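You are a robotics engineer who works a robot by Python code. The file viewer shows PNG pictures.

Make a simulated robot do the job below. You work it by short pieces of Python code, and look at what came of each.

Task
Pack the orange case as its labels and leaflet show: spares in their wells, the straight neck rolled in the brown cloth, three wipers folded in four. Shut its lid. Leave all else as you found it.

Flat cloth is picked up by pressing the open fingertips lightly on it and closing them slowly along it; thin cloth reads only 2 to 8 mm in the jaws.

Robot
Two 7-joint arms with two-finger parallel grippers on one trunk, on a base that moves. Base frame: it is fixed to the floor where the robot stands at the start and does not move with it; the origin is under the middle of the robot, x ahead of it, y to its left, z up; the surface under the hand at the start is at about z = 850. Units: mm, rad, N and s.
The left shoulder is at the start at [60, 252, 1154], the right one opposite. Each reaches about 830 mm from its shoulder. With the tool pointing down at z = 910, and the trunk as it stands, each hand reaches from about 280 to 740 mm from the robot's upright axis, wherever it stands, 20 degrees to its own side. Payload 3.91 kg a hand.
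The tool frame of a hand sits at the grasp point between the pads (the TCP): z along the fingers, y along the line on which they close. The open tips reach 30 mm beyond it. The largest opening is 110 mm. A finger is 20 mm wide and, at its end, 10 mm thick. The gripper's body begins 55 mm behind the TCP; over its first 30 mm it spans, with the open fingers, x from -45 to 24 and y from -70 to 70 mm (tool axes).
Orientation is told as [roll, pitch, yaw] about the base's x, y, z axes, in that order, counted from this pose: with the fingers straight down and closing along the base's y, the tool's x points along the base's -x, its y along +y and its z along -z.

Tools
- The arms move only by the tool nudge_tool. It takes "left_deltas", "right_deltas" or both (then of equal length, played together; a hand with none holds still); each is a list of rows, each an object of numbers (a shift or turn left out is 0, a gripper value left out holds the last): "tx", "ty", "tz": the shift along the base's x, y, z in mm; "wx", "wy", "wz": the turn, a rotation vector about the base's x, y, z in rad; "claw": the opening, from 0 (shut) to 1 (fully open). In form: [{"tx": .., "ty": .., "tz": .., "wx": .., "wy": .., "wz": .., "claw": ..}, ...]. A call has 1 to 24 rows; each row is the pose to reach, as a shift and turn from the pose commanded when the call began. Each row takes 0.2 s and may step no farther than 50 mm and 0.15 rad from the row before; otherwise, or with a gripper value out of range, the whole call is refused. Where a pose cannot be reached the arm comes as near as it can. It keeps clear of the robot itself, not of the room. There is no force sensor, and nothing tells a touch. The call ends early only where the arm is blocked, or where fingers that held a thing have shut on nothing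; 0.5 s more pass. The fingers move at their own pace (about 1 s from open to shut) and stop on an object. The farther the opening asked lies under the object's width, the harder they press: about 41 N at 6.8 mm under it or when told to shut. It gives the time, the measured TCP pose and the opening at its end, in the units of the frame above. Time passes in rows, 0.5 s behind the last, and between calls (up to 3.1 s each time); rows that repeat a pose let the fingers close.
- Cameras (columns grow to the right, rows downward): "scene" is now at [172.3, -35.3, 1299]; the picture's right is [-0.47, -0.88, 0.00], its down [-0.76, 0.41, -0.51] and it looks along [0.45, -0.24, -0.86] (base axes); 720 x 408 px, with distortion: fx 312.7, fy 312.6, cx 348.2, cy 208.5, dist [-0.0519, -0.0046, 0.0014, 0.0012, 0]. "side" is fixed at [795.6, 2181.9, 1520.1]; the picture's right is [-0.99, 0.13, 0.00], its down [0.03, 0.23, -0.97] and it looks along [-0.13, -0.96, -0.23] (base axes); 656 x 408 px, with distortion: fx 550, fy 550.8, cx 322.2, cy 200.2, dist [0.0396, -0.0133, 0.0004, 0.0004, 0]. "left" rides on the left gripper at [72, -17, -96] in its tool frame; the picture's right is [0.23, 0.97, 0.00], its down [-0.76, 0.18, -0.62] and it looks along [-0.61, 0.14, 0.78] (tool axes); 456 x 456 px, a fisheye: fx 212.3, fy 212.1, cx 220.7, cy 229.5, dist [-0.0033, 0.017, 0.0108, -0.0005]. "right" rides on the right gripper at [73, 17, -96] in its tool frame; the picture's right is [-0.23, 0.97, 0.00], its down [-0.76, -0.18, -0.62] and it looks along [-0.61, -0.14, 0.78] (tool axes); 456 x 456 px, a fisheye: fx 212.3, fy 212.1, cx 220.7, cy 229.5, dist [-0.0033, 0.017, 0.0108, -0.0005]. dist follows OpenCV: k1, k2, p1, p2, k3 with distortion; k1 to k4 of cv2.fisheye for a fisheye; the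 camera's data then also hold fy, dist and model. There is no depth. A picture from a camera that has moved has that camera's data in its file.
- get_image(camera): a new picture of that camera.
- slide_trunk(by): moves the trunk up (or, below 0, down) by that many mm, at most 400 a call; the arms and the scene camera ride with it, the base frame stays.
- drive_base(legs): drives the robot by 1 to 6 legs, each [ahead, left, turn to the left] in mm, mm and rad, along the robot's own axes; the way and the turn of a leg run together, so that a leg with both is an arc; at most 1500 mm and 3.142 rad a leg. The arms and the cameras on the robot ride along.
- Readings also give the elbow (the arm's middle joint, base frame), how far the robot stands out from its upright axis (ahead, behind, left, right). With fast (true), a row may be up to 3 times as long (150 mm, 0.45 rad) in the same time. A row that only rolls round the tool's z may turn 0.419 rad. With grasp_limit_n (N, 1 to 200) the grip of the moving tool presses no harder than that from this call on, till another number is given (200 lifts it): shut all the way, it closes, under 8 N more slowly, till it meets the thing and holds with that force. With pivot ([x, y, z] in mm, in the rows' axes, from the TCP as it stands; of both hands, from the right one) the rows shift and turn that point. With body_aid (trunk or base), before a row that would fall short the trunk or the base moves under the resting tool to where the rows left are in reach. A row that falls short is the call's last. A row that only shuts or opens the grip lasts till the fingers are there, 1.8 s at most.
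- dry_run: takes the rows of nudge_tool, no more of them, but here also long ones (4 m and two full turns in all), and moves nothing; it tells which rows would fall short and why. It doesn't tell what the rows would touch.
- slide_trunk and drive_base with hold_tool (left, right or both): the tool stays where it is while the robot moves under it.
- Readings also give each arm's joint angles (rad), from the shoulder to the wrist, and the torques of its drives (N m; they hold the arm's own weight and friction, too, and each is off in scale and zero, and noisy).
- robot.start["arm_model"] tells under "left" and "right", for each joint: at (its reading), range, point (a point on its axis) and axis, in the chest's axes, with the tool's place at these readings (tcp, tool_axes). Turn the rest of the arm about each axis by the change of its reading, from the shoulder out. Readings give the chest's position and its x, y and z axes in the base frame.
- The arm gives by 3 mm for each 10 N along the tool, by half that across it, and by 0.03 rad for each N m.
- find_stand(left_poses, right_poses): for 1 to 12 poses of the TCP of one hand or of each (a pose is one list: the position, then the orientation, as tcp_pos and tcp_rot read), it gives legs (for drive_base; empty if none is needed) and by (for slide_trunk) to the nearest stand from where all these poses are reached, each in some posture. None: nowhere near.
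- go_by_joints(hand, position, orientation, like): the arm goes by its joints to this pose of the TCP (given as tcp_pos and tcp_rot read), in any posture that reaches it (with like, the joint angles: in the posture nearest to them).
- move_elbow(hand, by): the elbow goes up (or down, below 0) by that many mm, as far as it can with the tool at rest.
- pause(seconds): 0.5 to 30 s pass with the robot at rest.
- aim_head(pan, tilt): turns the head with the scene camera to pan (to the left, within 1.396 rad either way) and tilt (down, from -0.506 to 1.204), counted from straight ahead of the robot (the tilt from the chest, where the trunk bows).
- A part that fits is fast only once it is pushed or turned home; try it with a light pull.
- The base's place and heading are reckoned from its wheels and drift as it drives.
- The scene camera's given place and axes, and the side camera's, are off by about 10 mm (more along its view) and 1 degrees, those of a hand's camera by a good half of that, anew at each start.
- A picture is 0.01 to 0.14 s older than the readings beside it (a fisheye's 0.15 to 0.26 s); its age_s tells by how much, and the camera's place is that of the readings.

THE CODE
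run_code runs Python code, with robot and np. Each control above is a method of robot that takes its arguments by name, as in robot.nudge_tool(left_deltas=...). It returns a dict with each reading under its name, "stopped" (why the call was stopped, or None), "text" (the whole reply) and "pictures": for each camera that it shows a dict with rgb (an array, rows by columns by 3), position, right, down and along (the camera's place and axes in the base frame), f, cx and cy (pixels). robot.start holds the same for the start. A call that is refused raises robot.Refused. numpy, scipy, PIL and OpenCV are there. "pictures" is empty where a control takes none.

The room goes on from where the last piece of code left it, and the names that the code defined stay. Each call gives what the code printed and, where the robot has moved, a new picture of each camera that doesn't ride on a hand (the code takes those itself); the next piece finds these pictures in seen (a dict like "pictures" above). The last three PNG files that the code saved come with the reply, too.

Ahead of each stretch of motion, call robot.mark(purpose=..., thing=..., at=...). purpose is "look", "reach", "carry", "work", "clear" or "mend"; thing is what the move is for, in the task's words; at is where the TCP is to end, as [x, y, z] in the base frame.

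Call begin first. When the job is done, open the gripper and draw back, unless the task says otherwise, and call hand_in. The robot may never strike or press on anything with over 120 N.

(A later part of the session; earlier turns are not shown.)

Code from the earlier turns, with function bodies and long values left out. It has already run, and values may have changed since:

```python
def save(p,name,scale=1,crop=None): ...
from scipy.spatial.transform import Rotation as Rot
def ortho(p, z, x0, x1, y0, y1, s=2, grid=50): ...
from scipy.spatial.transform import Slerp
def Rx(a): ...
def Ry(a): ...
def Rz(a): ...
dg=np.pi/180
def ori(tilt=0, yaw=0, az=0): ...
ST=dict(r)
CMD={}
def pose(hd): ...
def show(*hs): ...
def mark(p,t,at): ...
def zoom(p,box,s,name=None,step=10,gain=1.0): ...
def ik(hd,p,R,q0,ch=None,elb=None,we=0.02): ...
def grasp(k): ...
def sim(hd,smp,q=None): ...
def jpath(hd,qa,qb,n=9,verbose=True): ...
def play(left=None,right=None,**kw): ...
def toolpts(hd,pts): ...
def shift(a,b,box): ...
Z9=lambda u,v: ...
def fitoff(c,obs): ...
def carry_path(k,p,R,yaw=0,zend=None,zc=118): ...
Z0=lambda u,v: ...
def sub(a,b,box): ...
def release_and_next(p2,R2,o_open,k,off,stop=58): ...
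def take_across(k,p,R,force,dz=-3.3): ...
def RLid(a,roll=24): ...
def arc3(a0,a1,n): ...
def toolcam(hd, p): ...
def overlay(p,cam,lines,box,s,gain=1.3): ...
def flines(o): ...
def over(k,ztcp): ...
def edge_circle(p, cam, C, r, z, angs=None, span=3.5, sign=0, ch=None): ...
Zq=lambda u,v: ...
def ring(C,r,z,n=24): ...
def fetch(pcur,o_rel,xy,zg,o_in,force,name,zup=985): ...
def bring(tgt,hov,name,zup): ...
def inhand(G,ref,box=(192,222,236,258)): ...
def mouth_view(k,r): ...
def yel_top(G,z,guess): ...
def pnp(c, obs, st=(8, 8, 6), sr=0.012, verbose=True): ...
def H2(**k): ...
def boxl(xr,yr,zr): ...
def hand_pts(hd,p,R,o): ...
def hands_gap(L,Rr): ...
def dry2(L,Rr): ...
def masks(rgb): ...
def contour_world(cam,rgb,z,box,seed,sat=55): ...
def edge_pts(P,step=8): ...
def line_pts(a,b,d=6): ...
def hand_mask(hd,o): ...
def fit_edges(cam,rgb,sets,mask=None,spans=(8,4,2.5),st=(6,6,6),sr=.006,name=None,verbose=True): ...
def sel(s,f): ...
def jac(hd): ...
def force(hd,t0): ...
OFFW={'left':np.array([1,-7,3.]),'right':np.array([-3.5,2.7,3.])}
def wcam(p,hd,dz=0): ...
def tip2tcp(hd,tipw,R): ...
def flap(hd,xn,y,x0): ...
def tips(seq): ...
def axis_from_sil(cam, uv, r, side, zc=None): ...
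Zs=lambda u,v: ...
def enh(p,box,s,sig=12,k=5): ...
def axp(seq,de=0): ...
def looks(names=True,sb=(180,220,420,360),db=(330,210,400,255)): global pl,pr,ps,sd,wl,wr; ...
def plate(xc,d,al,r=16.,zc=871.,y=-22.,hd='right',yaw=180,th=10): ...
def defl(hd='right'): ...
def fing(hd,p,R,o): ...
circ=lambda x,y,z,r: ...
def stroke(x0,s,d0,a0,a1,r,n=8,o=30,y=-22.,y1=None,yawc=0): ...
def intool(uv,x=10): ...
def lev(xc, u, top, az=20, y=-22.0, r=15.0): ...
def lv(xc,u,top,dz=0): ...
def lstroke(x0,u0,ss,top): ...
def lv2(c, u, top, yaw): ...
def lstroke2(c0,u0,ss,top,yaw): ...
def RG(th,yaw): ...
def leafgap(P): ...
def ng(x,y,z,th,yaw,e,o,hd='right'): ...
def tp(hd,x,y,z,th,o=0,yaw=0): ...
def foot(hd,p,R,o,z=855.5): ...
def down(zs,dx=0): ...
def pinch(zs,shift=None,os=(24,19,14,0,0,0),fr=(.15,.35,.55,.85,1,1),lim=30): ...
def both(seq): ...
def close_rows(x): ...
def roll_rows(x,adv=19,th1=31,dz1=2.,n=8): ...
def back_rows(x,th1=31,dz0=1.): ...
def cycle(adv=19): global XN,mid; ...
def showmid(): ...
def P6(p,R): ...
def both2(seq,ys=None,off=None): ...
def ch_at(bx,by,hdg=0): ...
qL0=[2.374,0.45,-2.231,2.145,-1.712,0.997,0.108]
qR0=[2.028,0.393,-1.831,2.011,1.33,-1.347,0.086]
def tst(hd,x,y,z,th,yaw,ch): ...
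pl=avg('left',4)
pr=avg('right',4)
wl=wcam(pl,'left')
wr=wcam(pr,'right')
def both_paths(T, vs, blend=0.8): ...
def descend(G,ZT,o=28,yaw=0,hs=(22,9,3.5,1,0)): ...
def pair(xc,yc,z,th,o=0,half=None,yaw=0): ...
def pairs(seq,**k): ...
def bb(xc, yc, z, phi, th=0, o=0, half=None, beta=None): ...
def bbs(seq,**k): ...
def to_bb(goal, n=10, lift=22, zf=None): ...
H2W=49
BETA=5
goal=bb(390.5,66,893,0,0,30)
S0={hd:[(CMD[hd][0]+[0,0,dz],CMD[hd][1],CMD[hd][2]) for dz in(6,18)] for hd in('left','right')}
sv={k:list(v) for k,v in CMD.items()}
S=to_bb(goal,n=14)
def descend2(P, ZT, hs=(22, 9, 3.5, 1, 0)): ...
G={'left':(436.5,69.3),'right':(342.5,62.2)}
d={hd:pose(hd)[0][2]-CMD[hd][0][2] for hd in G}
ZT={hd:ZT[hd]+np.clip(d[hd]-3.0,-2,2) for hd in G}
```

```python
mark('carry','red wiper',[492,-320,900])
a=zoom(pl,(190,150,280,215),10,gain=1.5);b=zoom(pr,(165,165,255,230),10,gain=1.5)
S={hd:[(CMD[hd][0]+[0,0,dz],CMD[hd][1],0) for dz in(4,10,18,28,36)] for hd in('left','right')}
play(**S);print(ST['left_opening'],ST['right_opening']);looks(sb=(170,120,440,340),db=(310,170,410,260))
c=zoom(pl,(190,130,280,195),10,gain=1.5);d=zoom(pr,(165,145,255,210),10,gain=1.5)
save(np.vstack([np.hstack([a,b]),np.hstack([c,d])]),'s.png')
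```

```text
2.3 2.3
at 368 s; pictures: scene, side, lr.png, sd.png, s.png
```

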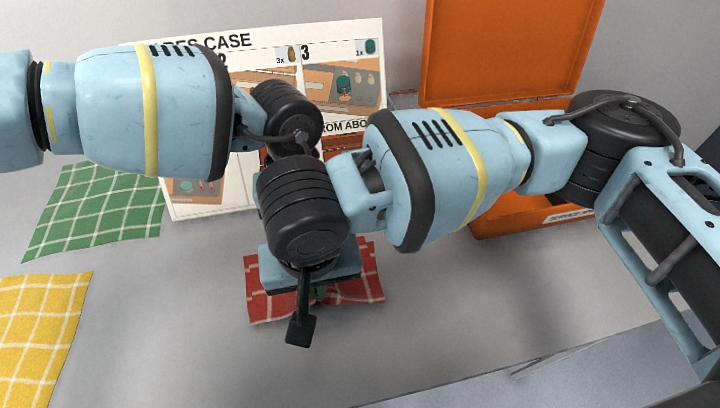

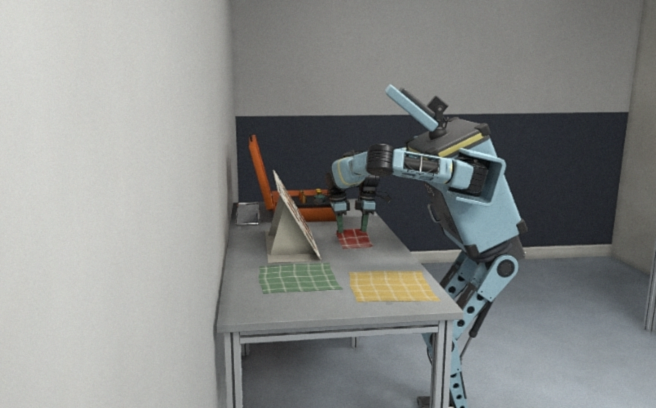

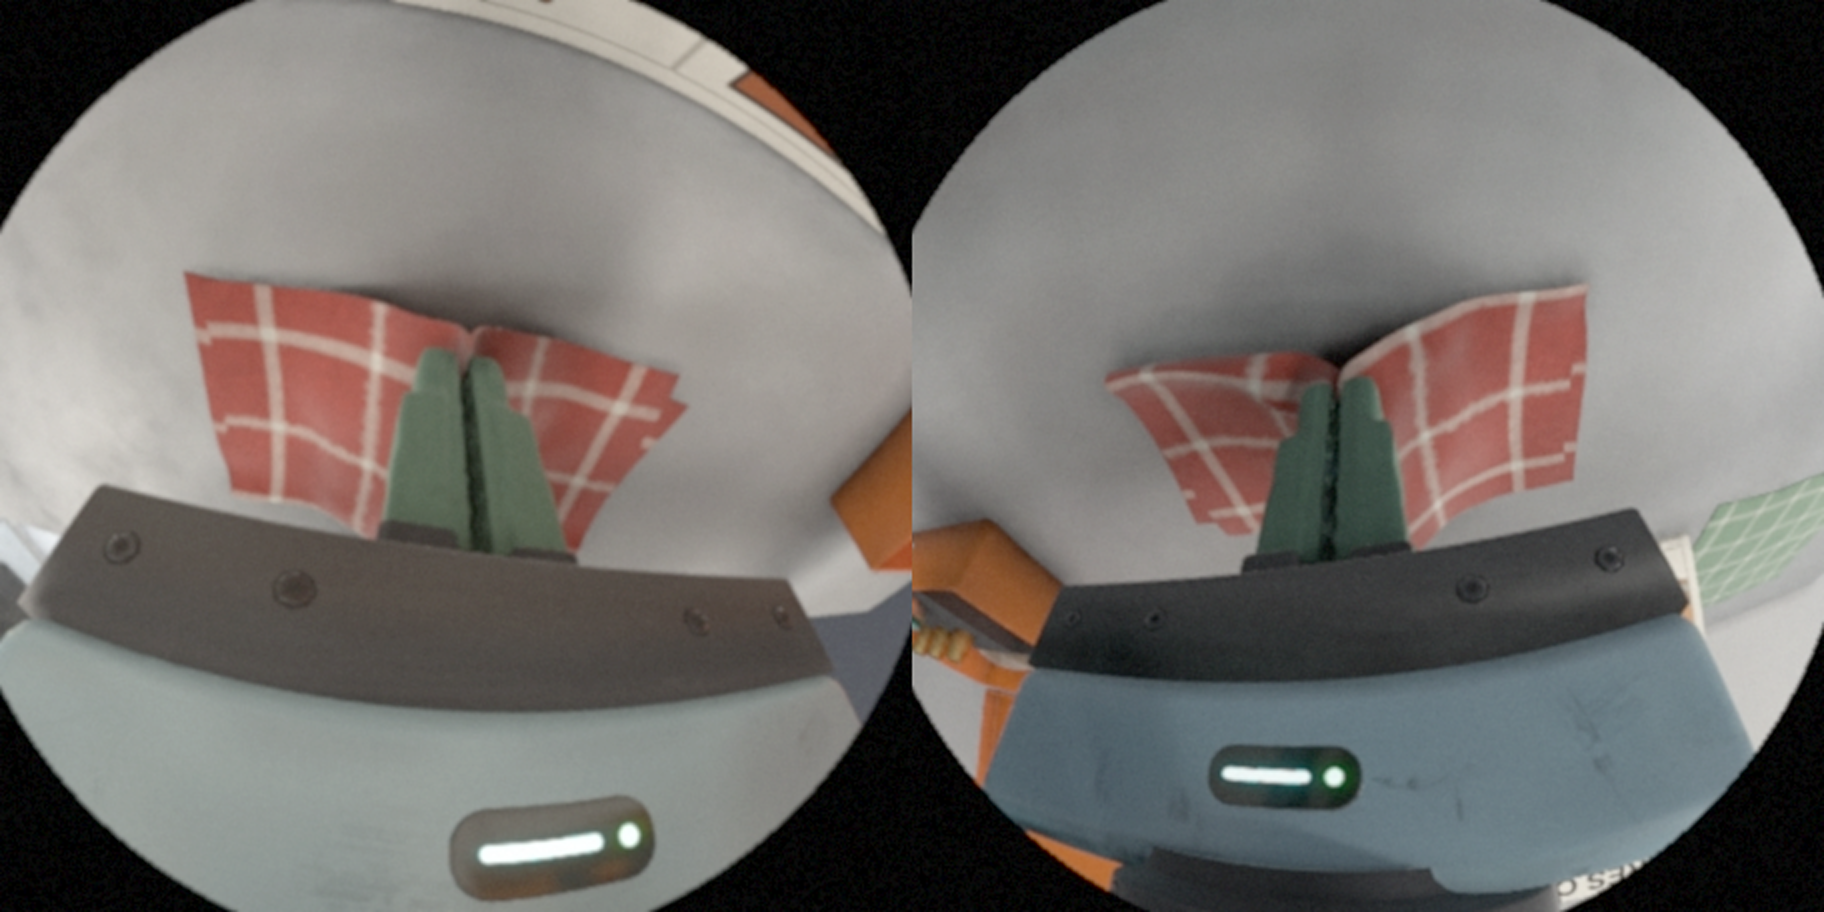

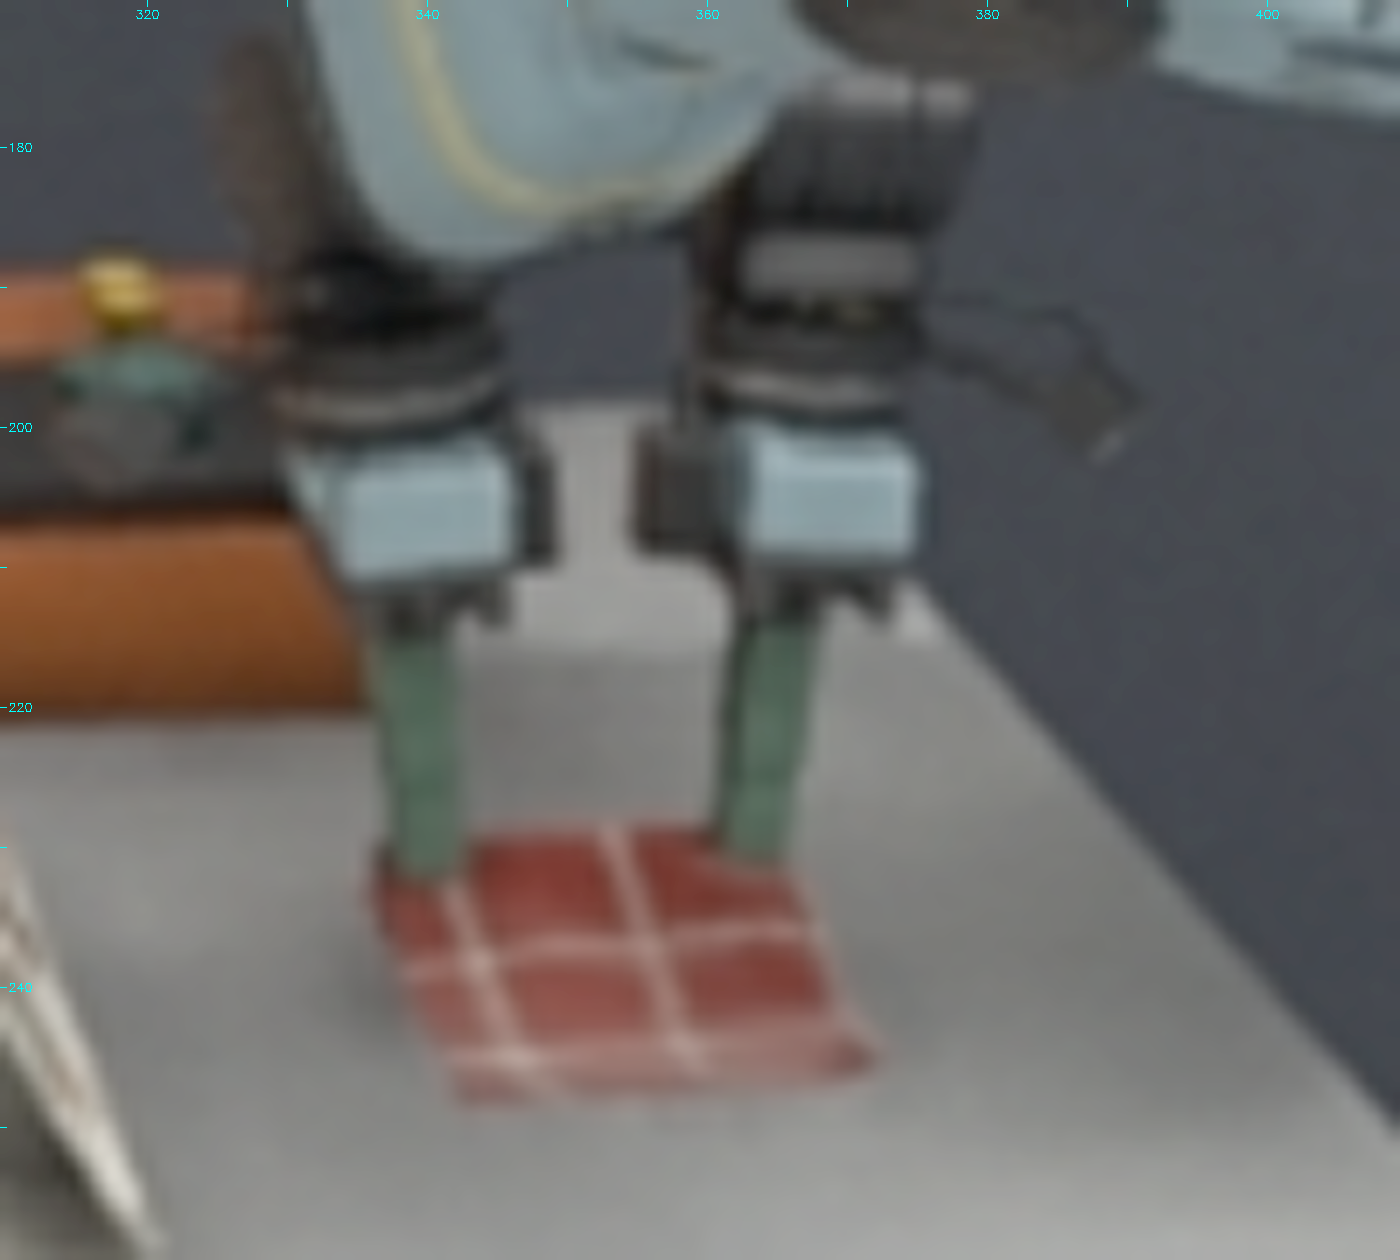

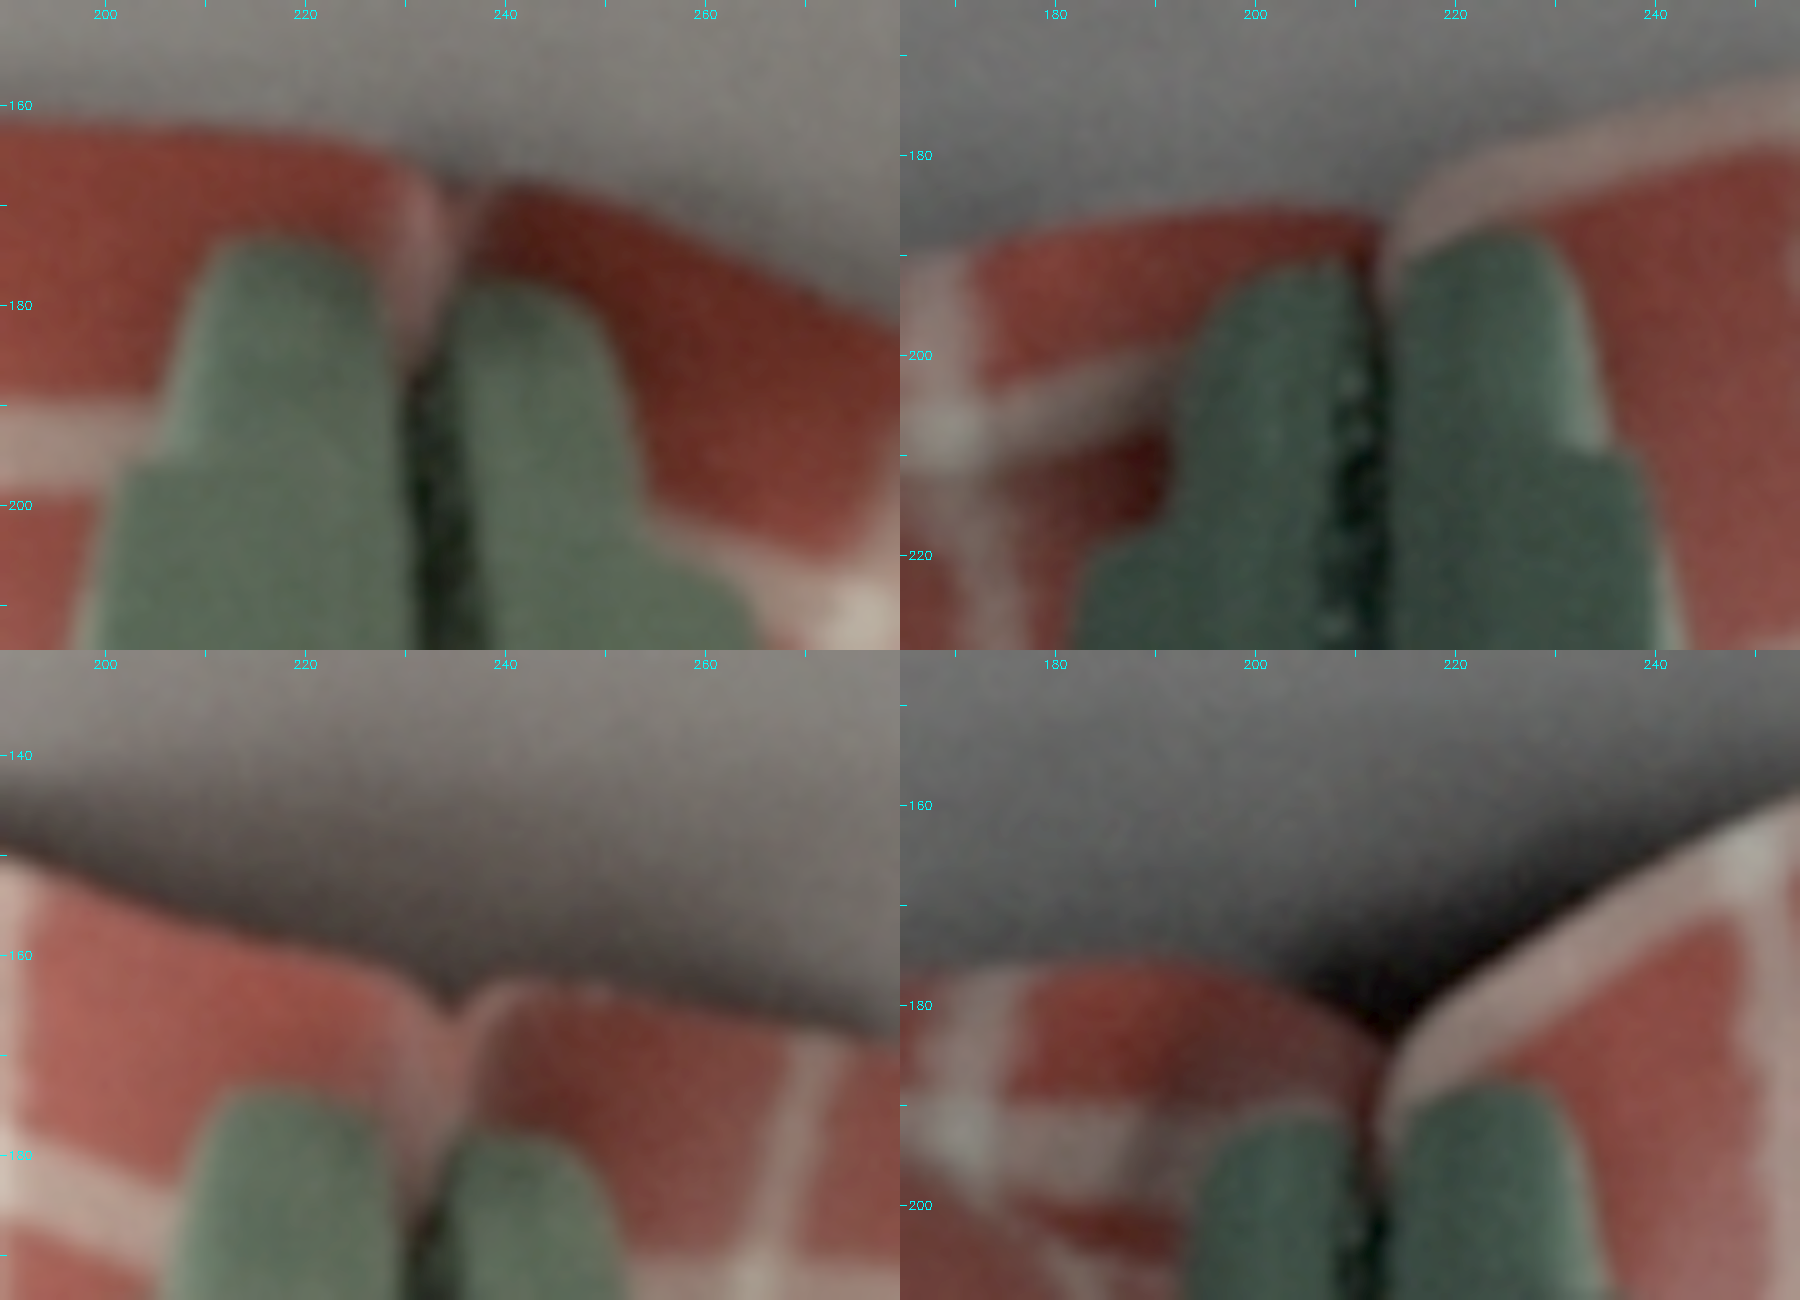

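```python
save((255*(np.hstack([ortho(wl,856,300,500,-80,210,3,grid=25),ortho(wr,856,300,500,-80,210,3,grid=25)])/255.)**(1/1.6)).astype(np.uint8),'s.png')
```

```text
at 368 s; pictures: s.png
```

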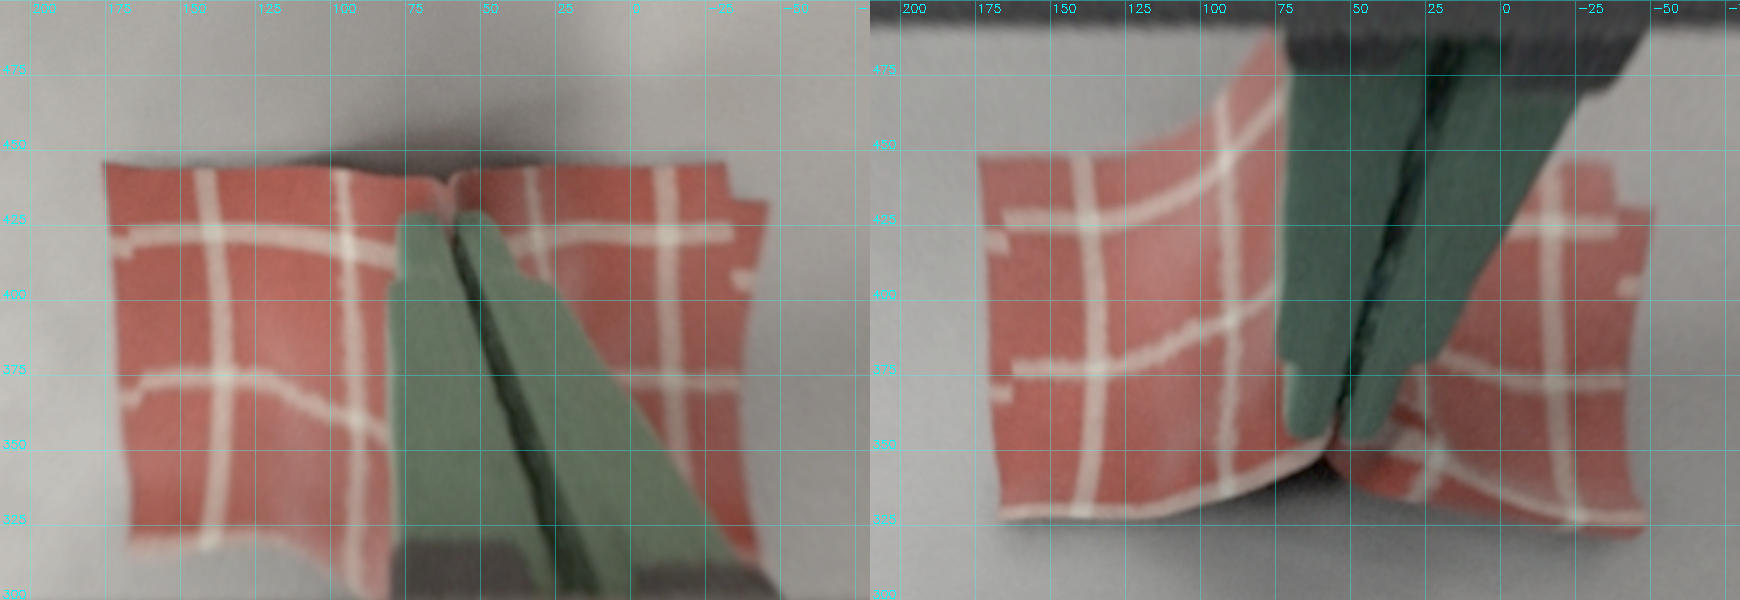

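```python
S={hd:[(CMD[hd][0]+[0,0,dz],CMD[hd][1],0) for dz in(8,20,32,40)] for hd in('left','right')}
play(**S);print(ST['left_opening'],ST['right_opening']);looks(sb=(170,120,440,340),db=(310,170,410,260))
save((255*(np.hstack([ortho(wl,856,300,500,-80,210,3,grid=25),ortho(wr,856,300,500,-80,210,3,grid=25)])/255.)**(1/1.6)).astype(np.uint8),'s.png')
```

```text
2.3 2.3
at 369 s; pictures: scene, side, lr.png, sd.png, s.png
```

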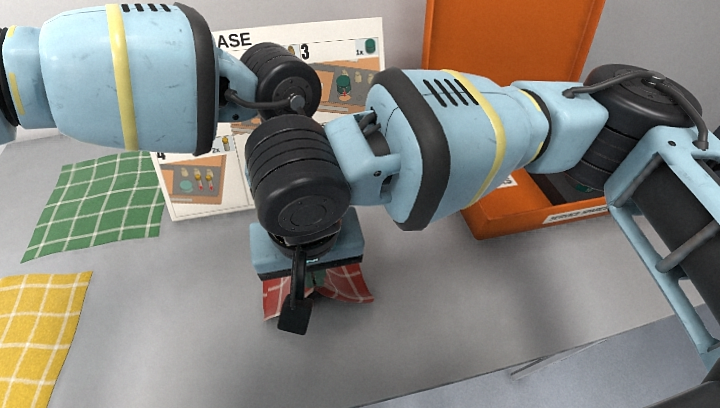

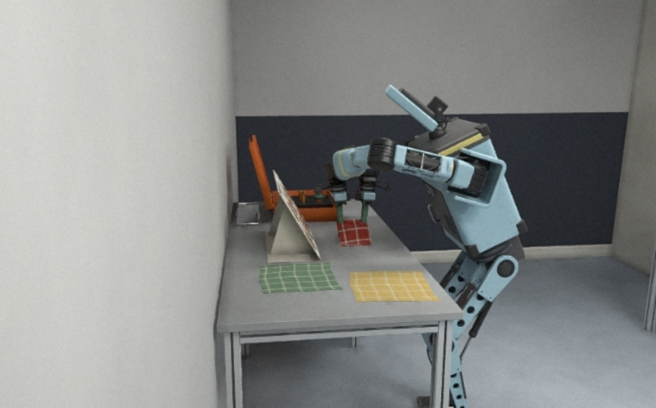

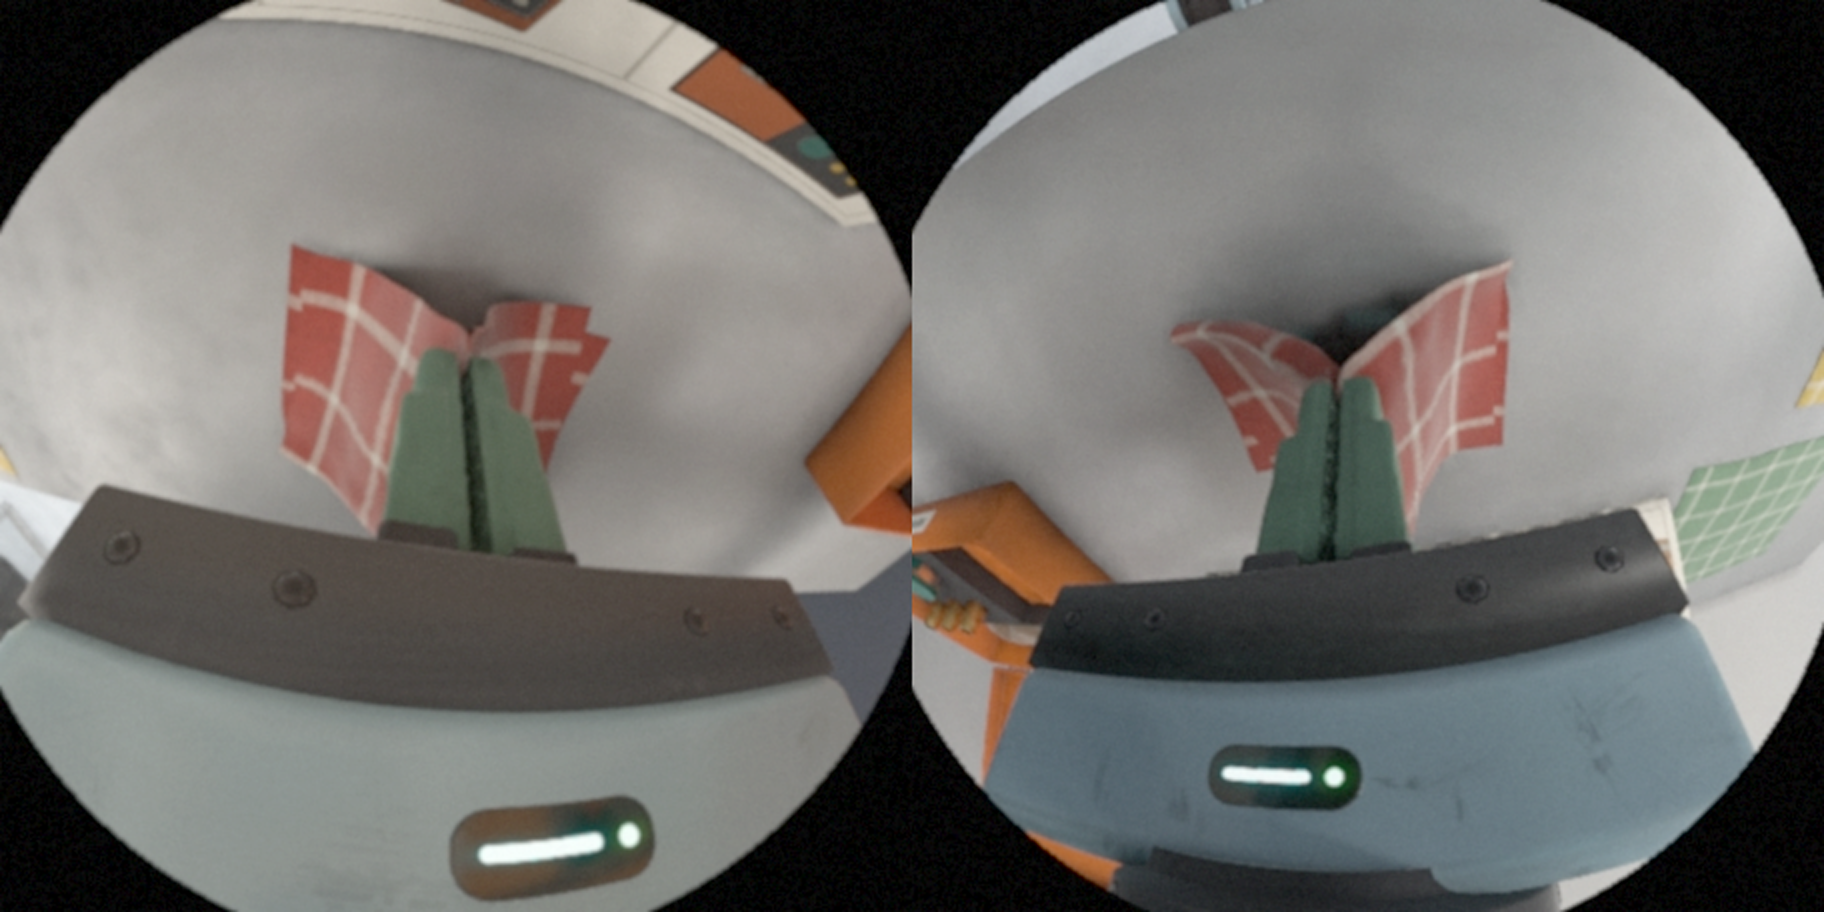

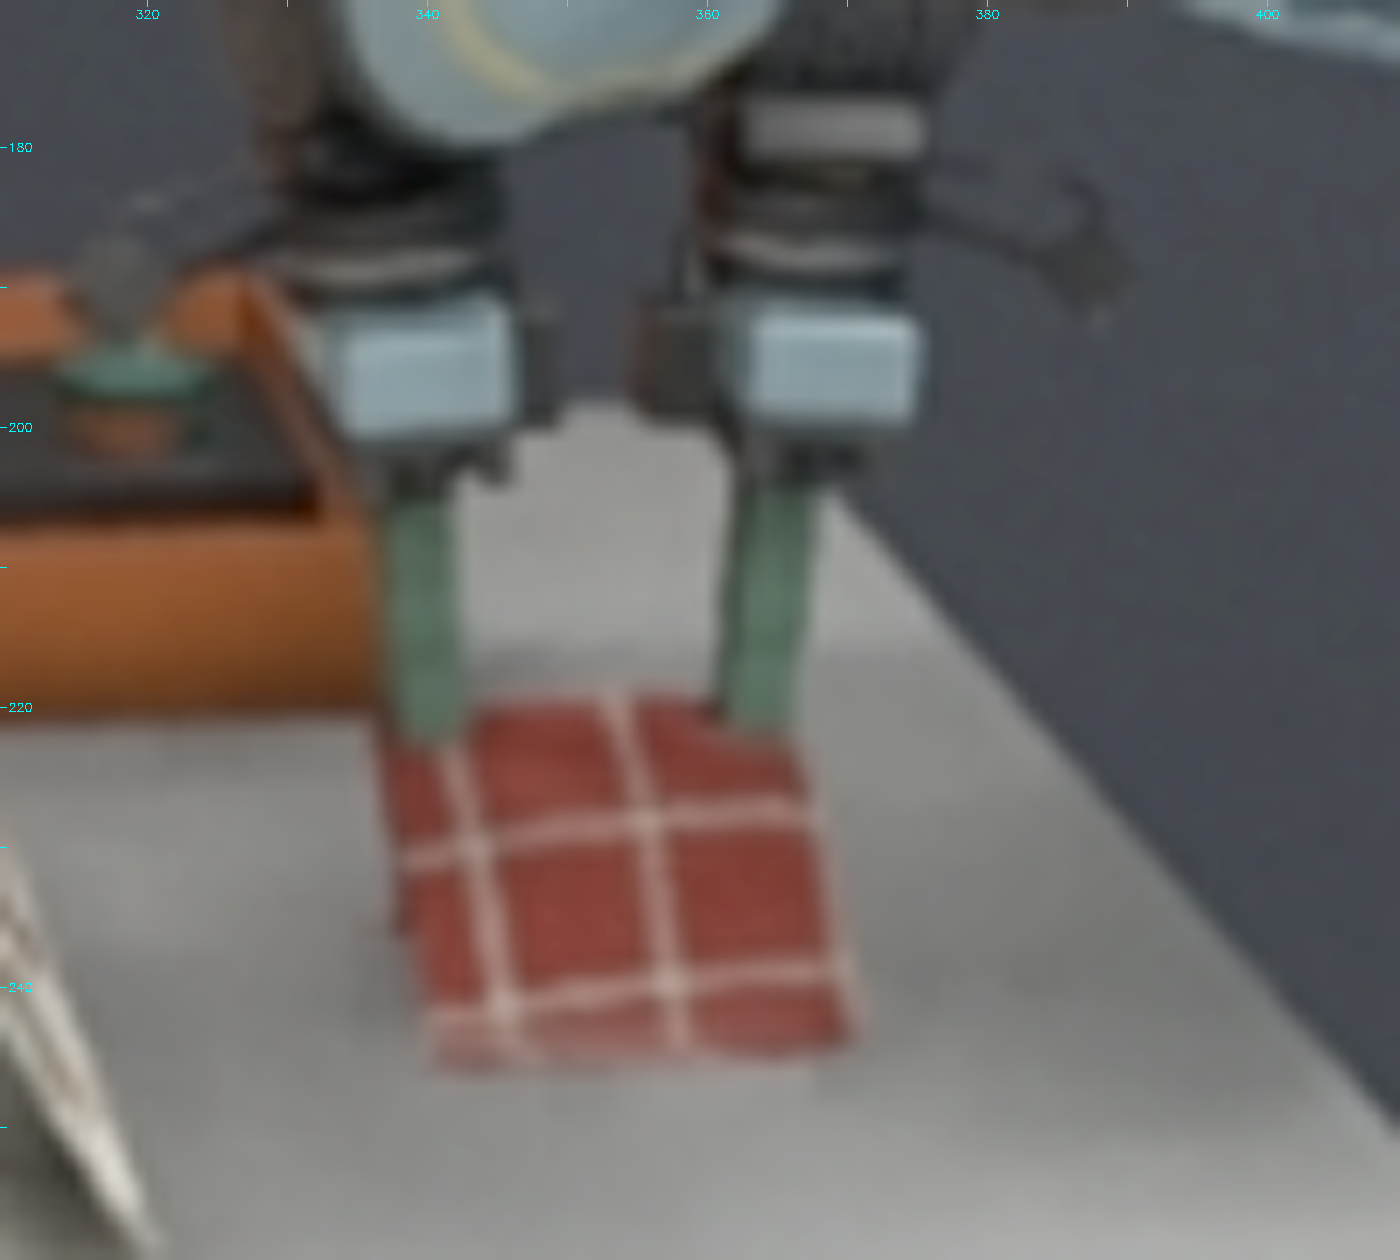

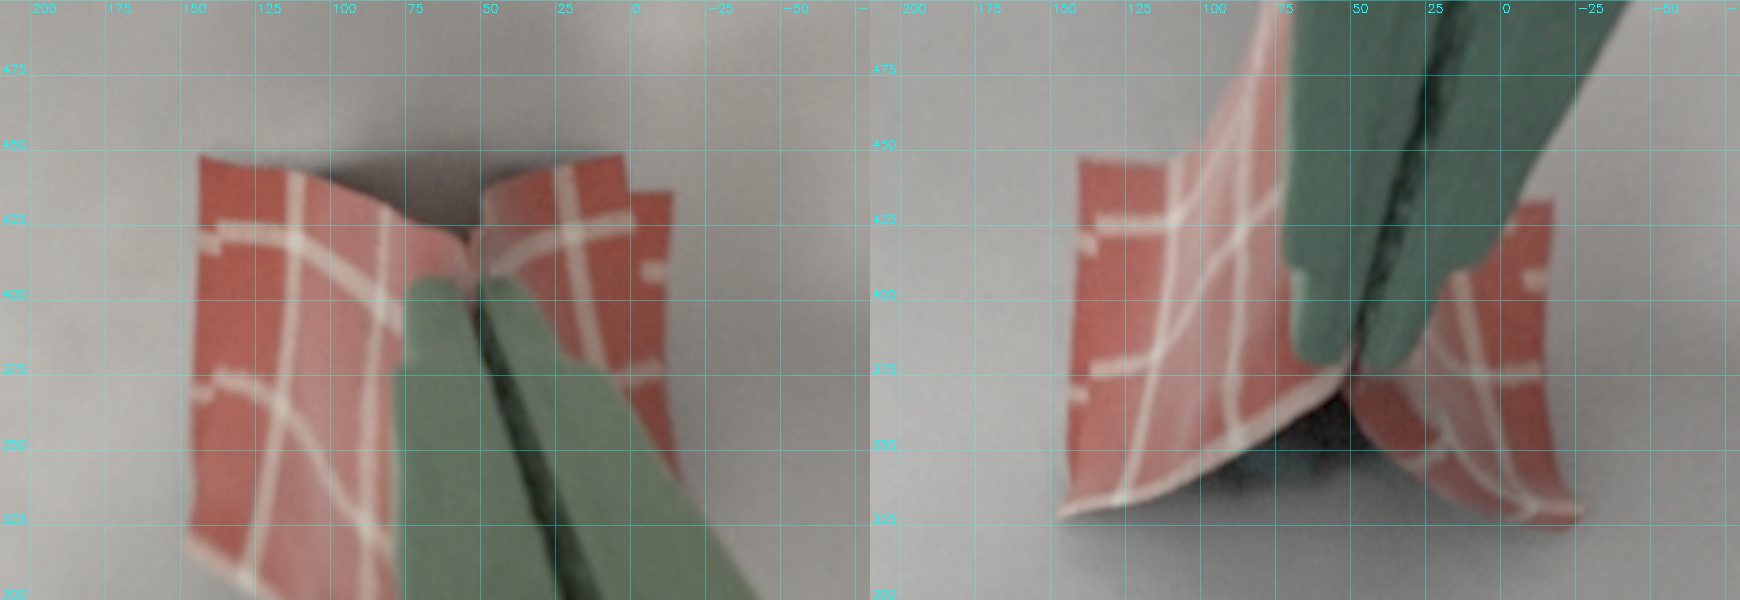

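```python
def set_ref():
    global REF,REFC
    tips={hd:CMD[hd][0]+OFFW[hd]+CMD[hd][1][:,2]*30 for hd in('left','right')};REFC=(tips['left']+tips['right'])/2
    d=tips['left']-tips['right'];a=np.arctan2(d[1],d[0]);Q=Rz(-a)
    REF={hd:(Q@(tips[hd]-REFC),Q@CMD[hd][1]) for hd in tips};REF['left'][0][2]=REF['right'][0][2]=0
    print('centre',REFC.round(1),'phi',round(a/dg,1),'spacing',np.hypot(*d[:2]).round(1),'dz',d[2].round(1));return a/dg
def rig(x,y,z,phi,th=0,o=0,sp=0):
    Q=Rz(phi*dg)@Rx(th*dg);out={}
    for hd,s in(('left',1),('right',-1)):
        t,R=REF[hd];R=Q@R;out[hd]=(np.array([x,y,z])+Q@(t+[s*sp/2,0,0])-OFFW[hd]-R[:,2]*30,R,o)
    return out
def rigs(seq,**k):
    L=[rig(*a,**k) for a in seq];return {hd:[l[hd] for l in L] for hd in('left','right')}
def spline(keys,n):
    # smooth run through key tuples, first one is the present state; eased ends
    from scipy.interpolate import PchipInterpolator
    K=np.array(keys,float);w=np.array([1,1,1,3.5,3.5]+[0]*(K.shape[1]-5))
    s=np.r_[0,np.cumsum(np.linalg.norm(np.diff(K,axis=0)*w,axis=1))];f=PchipInterpolator(s,K)
    wt=np.ones(n);wt[0]=wt[-1]=.4;wt[1]=wt[-2]=.8
    return [tuple(f(t)) for t in np.minimum(np.cumsum(wt)/wt.sum()*s[-1],s[-1])]
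phi0=set_ref()
for b in[(30,-200),(50,-230),(70,-260)]:
    ch=ch_at(*b);print(b)
    for a in[(415,-320,1050,85,0),(422,-320,978,85,8),(552,-320,872,85,25)]:
        P=rig(*a)
        for hd in P:
            q0=np.array(qL0 if hd=='left' else qR0);q0[6]=2.7 if hd=='left' else 0
            q,e,pts=ik(hd,P[hd][0],P[hd][1],q0,ch);print('  ',hd,a,round(e,1),q.round(2).tolist(),pts[3].round().tolist())
```

```text
centre [389.5  65.8 929.5] phi 4.3 spacing 94.3 dz 0.7
(30, -200)
   left (415, -320, 1050, 85, 0) 0.0 [2.52, 0.1, -1.77, 1.73, -1.06, 1.28, 2.93] [384.0, 59.0, 1314.0]
   right (415, -320, 1050, 85, 0) 0.0 [2.32, 0.82, -1.54, 2.19, 1.9, -1.57, -0.03] [327.0, -674.0, 1231.0]
   left (422, -320, 978, 85, 8) 0.0 [2.35, 0.08, -1.84, 1.65, -1.07, 1.26, 2.85] [408.0, 50.0, 1258.0]
   right (422, -320, 978, 85, 8) 0.0 [2.17, 0.81, -1.63, 2.11, 1.84, -1.5, -0.11] [340.0, -671.0, 1193.0]
   left (552, -320, 872, 85, 25) 3.1 [1.86, -0.38, -1.59, 0.23, -1.33, 1.77, 2.05] [385.0, -99.0, 1109.0]
   right (552, -320, 872, 85, 25) 0.0 [1.87, 0.47, -1.6, 1.21, 1.87, -1.67, -0.64] [399.0, -574.0, 1111.0]
(50, -230)
   left (415, -320, 1050, 85, 0) 0.0 [2.56, 0.19, -1.79, 1.88, -1.05, 1.25, 2.97] [396.0, 58.0, 1324.0]
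   right (415, -320, 1050, 85, 0) 0.0 [2.33, 0.74, -1.53, 2.22, 1.91, -1.54, 0.09] [363.0, -683.0, 1240.0]
   left (422, -320, 978, 85, 8) 0.0 [2.39, 0.17, -1.86, 1.8, -1.08, 1.22, 2.9] [423.0, 50.0, 1270.0]
   right (422, -320, 978, 85, 8) 0.0 [2.17, 0.73, -1.63, 2.16, 1.84, -1.47, 0.01] [375.0, -682.0, 1197.0]
   left (552, -320, 872, 85, 25) 0.0 [1.95, -0.1, -1.82, 0.78, -1.06, 1.61, 2.27] [438.0, -40.0, 1128.0]
   right (552, -320, 872, 85, 25) 0.0 [1.87, 0.45, -1.6, 1.3, 1.87, -1.63, -0.54] [420.0, -599.0, 1111.0]
(70, -260)
   left (415, -320, 1050, 85, 0) 0.0 [2.63, 0.27, -1.83, 2.01, -1.02, 1.19, 2.98] [401.0, 55.0, 1340.0]
   right (415, -320, 1050, 85, 0) 0.0 [2.34, 0.65, -1.52, 2.25, 1.92, -1.52, 0.21] [399.0, -688.0, 1248.0]
   left (422, -320, 978, 85, 8) 0.0 [2.43, 0.25, -1.88, 1.95, -1.09, 1.18, 2.93] [435.0, 48.0, 1280.0]
   right (422, -320, 978, 85, 8) 0.0 [2.17, 0.65, -1.62, 2.19, 1.84, -1.44, 0.13] [410.0, -689.0, 1200.0]
   left (552, -320, 872, 85, 25) 0.0 [2.0, 0.05, -1.87, 1.05, -1.03, 1.53, 2.35] [464.0, -20.0, 1142.0]
   right (552, -320, 872, 85, 25) 0.0 [1.87, 0.42, -1.61, 1.38, 1.88, -1.59, -0.45] [443.0, -621.0, 1109.0]
at 369 s; pictures: none, as the robot has not moved
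```

```python
c=REFC
K=[(c[0],c[1],c[2],phi0,0),(c[0],c[1],985,phi0,0),(372,45,1028,30,0),(345,10,1048,60,0),(332,-6,1052,78,0)]
S=rigs(spline(K,17),sp=-.5)
t=dry2(S['left'],S['right']);print(t,hands_gap(S['left'],S['right']))
if 'every row' in t:
    play(**S);show();looks(sb=(220,150,490,370),db=(320,150,420,250))
```

```text
every row is in reach [17, 17, 17, 17, 17, 18, 18, 19, 19, 20, 20, 21, 21, 22, 22, 22, 23]
left pos [345.6, 51.6, 1079.2] rot [0.0, -0.087, -1.855] open 2.3 elb [262.1, 343.1, 1376.9] 
   q [2.78, 0.087, -2.047, 1.785, -0.771, 1.068, 2.604] tq [13.96, 8.25, 5.5, -4.39, 0.42, -0.51, -0.36] 
   cmd [ 345.    52.7 1078.9]
right pos [326.2, -48.3, 1080.4] rot [0.002, -0.089, 1.286] open 2.3 elb [283.0, -355.0, 1174.1] 
   q [2.04, 0.693, -1.208, 2.194, 1.801, -1.777, 0.246] tq [13.5, -0.62, 7.91, -1.28, -0.02, -0.01, -0.08] 
   cmd [ 326.2  -48.4 1080.6]
t 372.6 stopped None base [-48.7, 89.2, -0.007] chest [-6.0, 89.7, 1162.9]
at 373 s; pictures: scene, side, lr.png, s.png, sd.png
```

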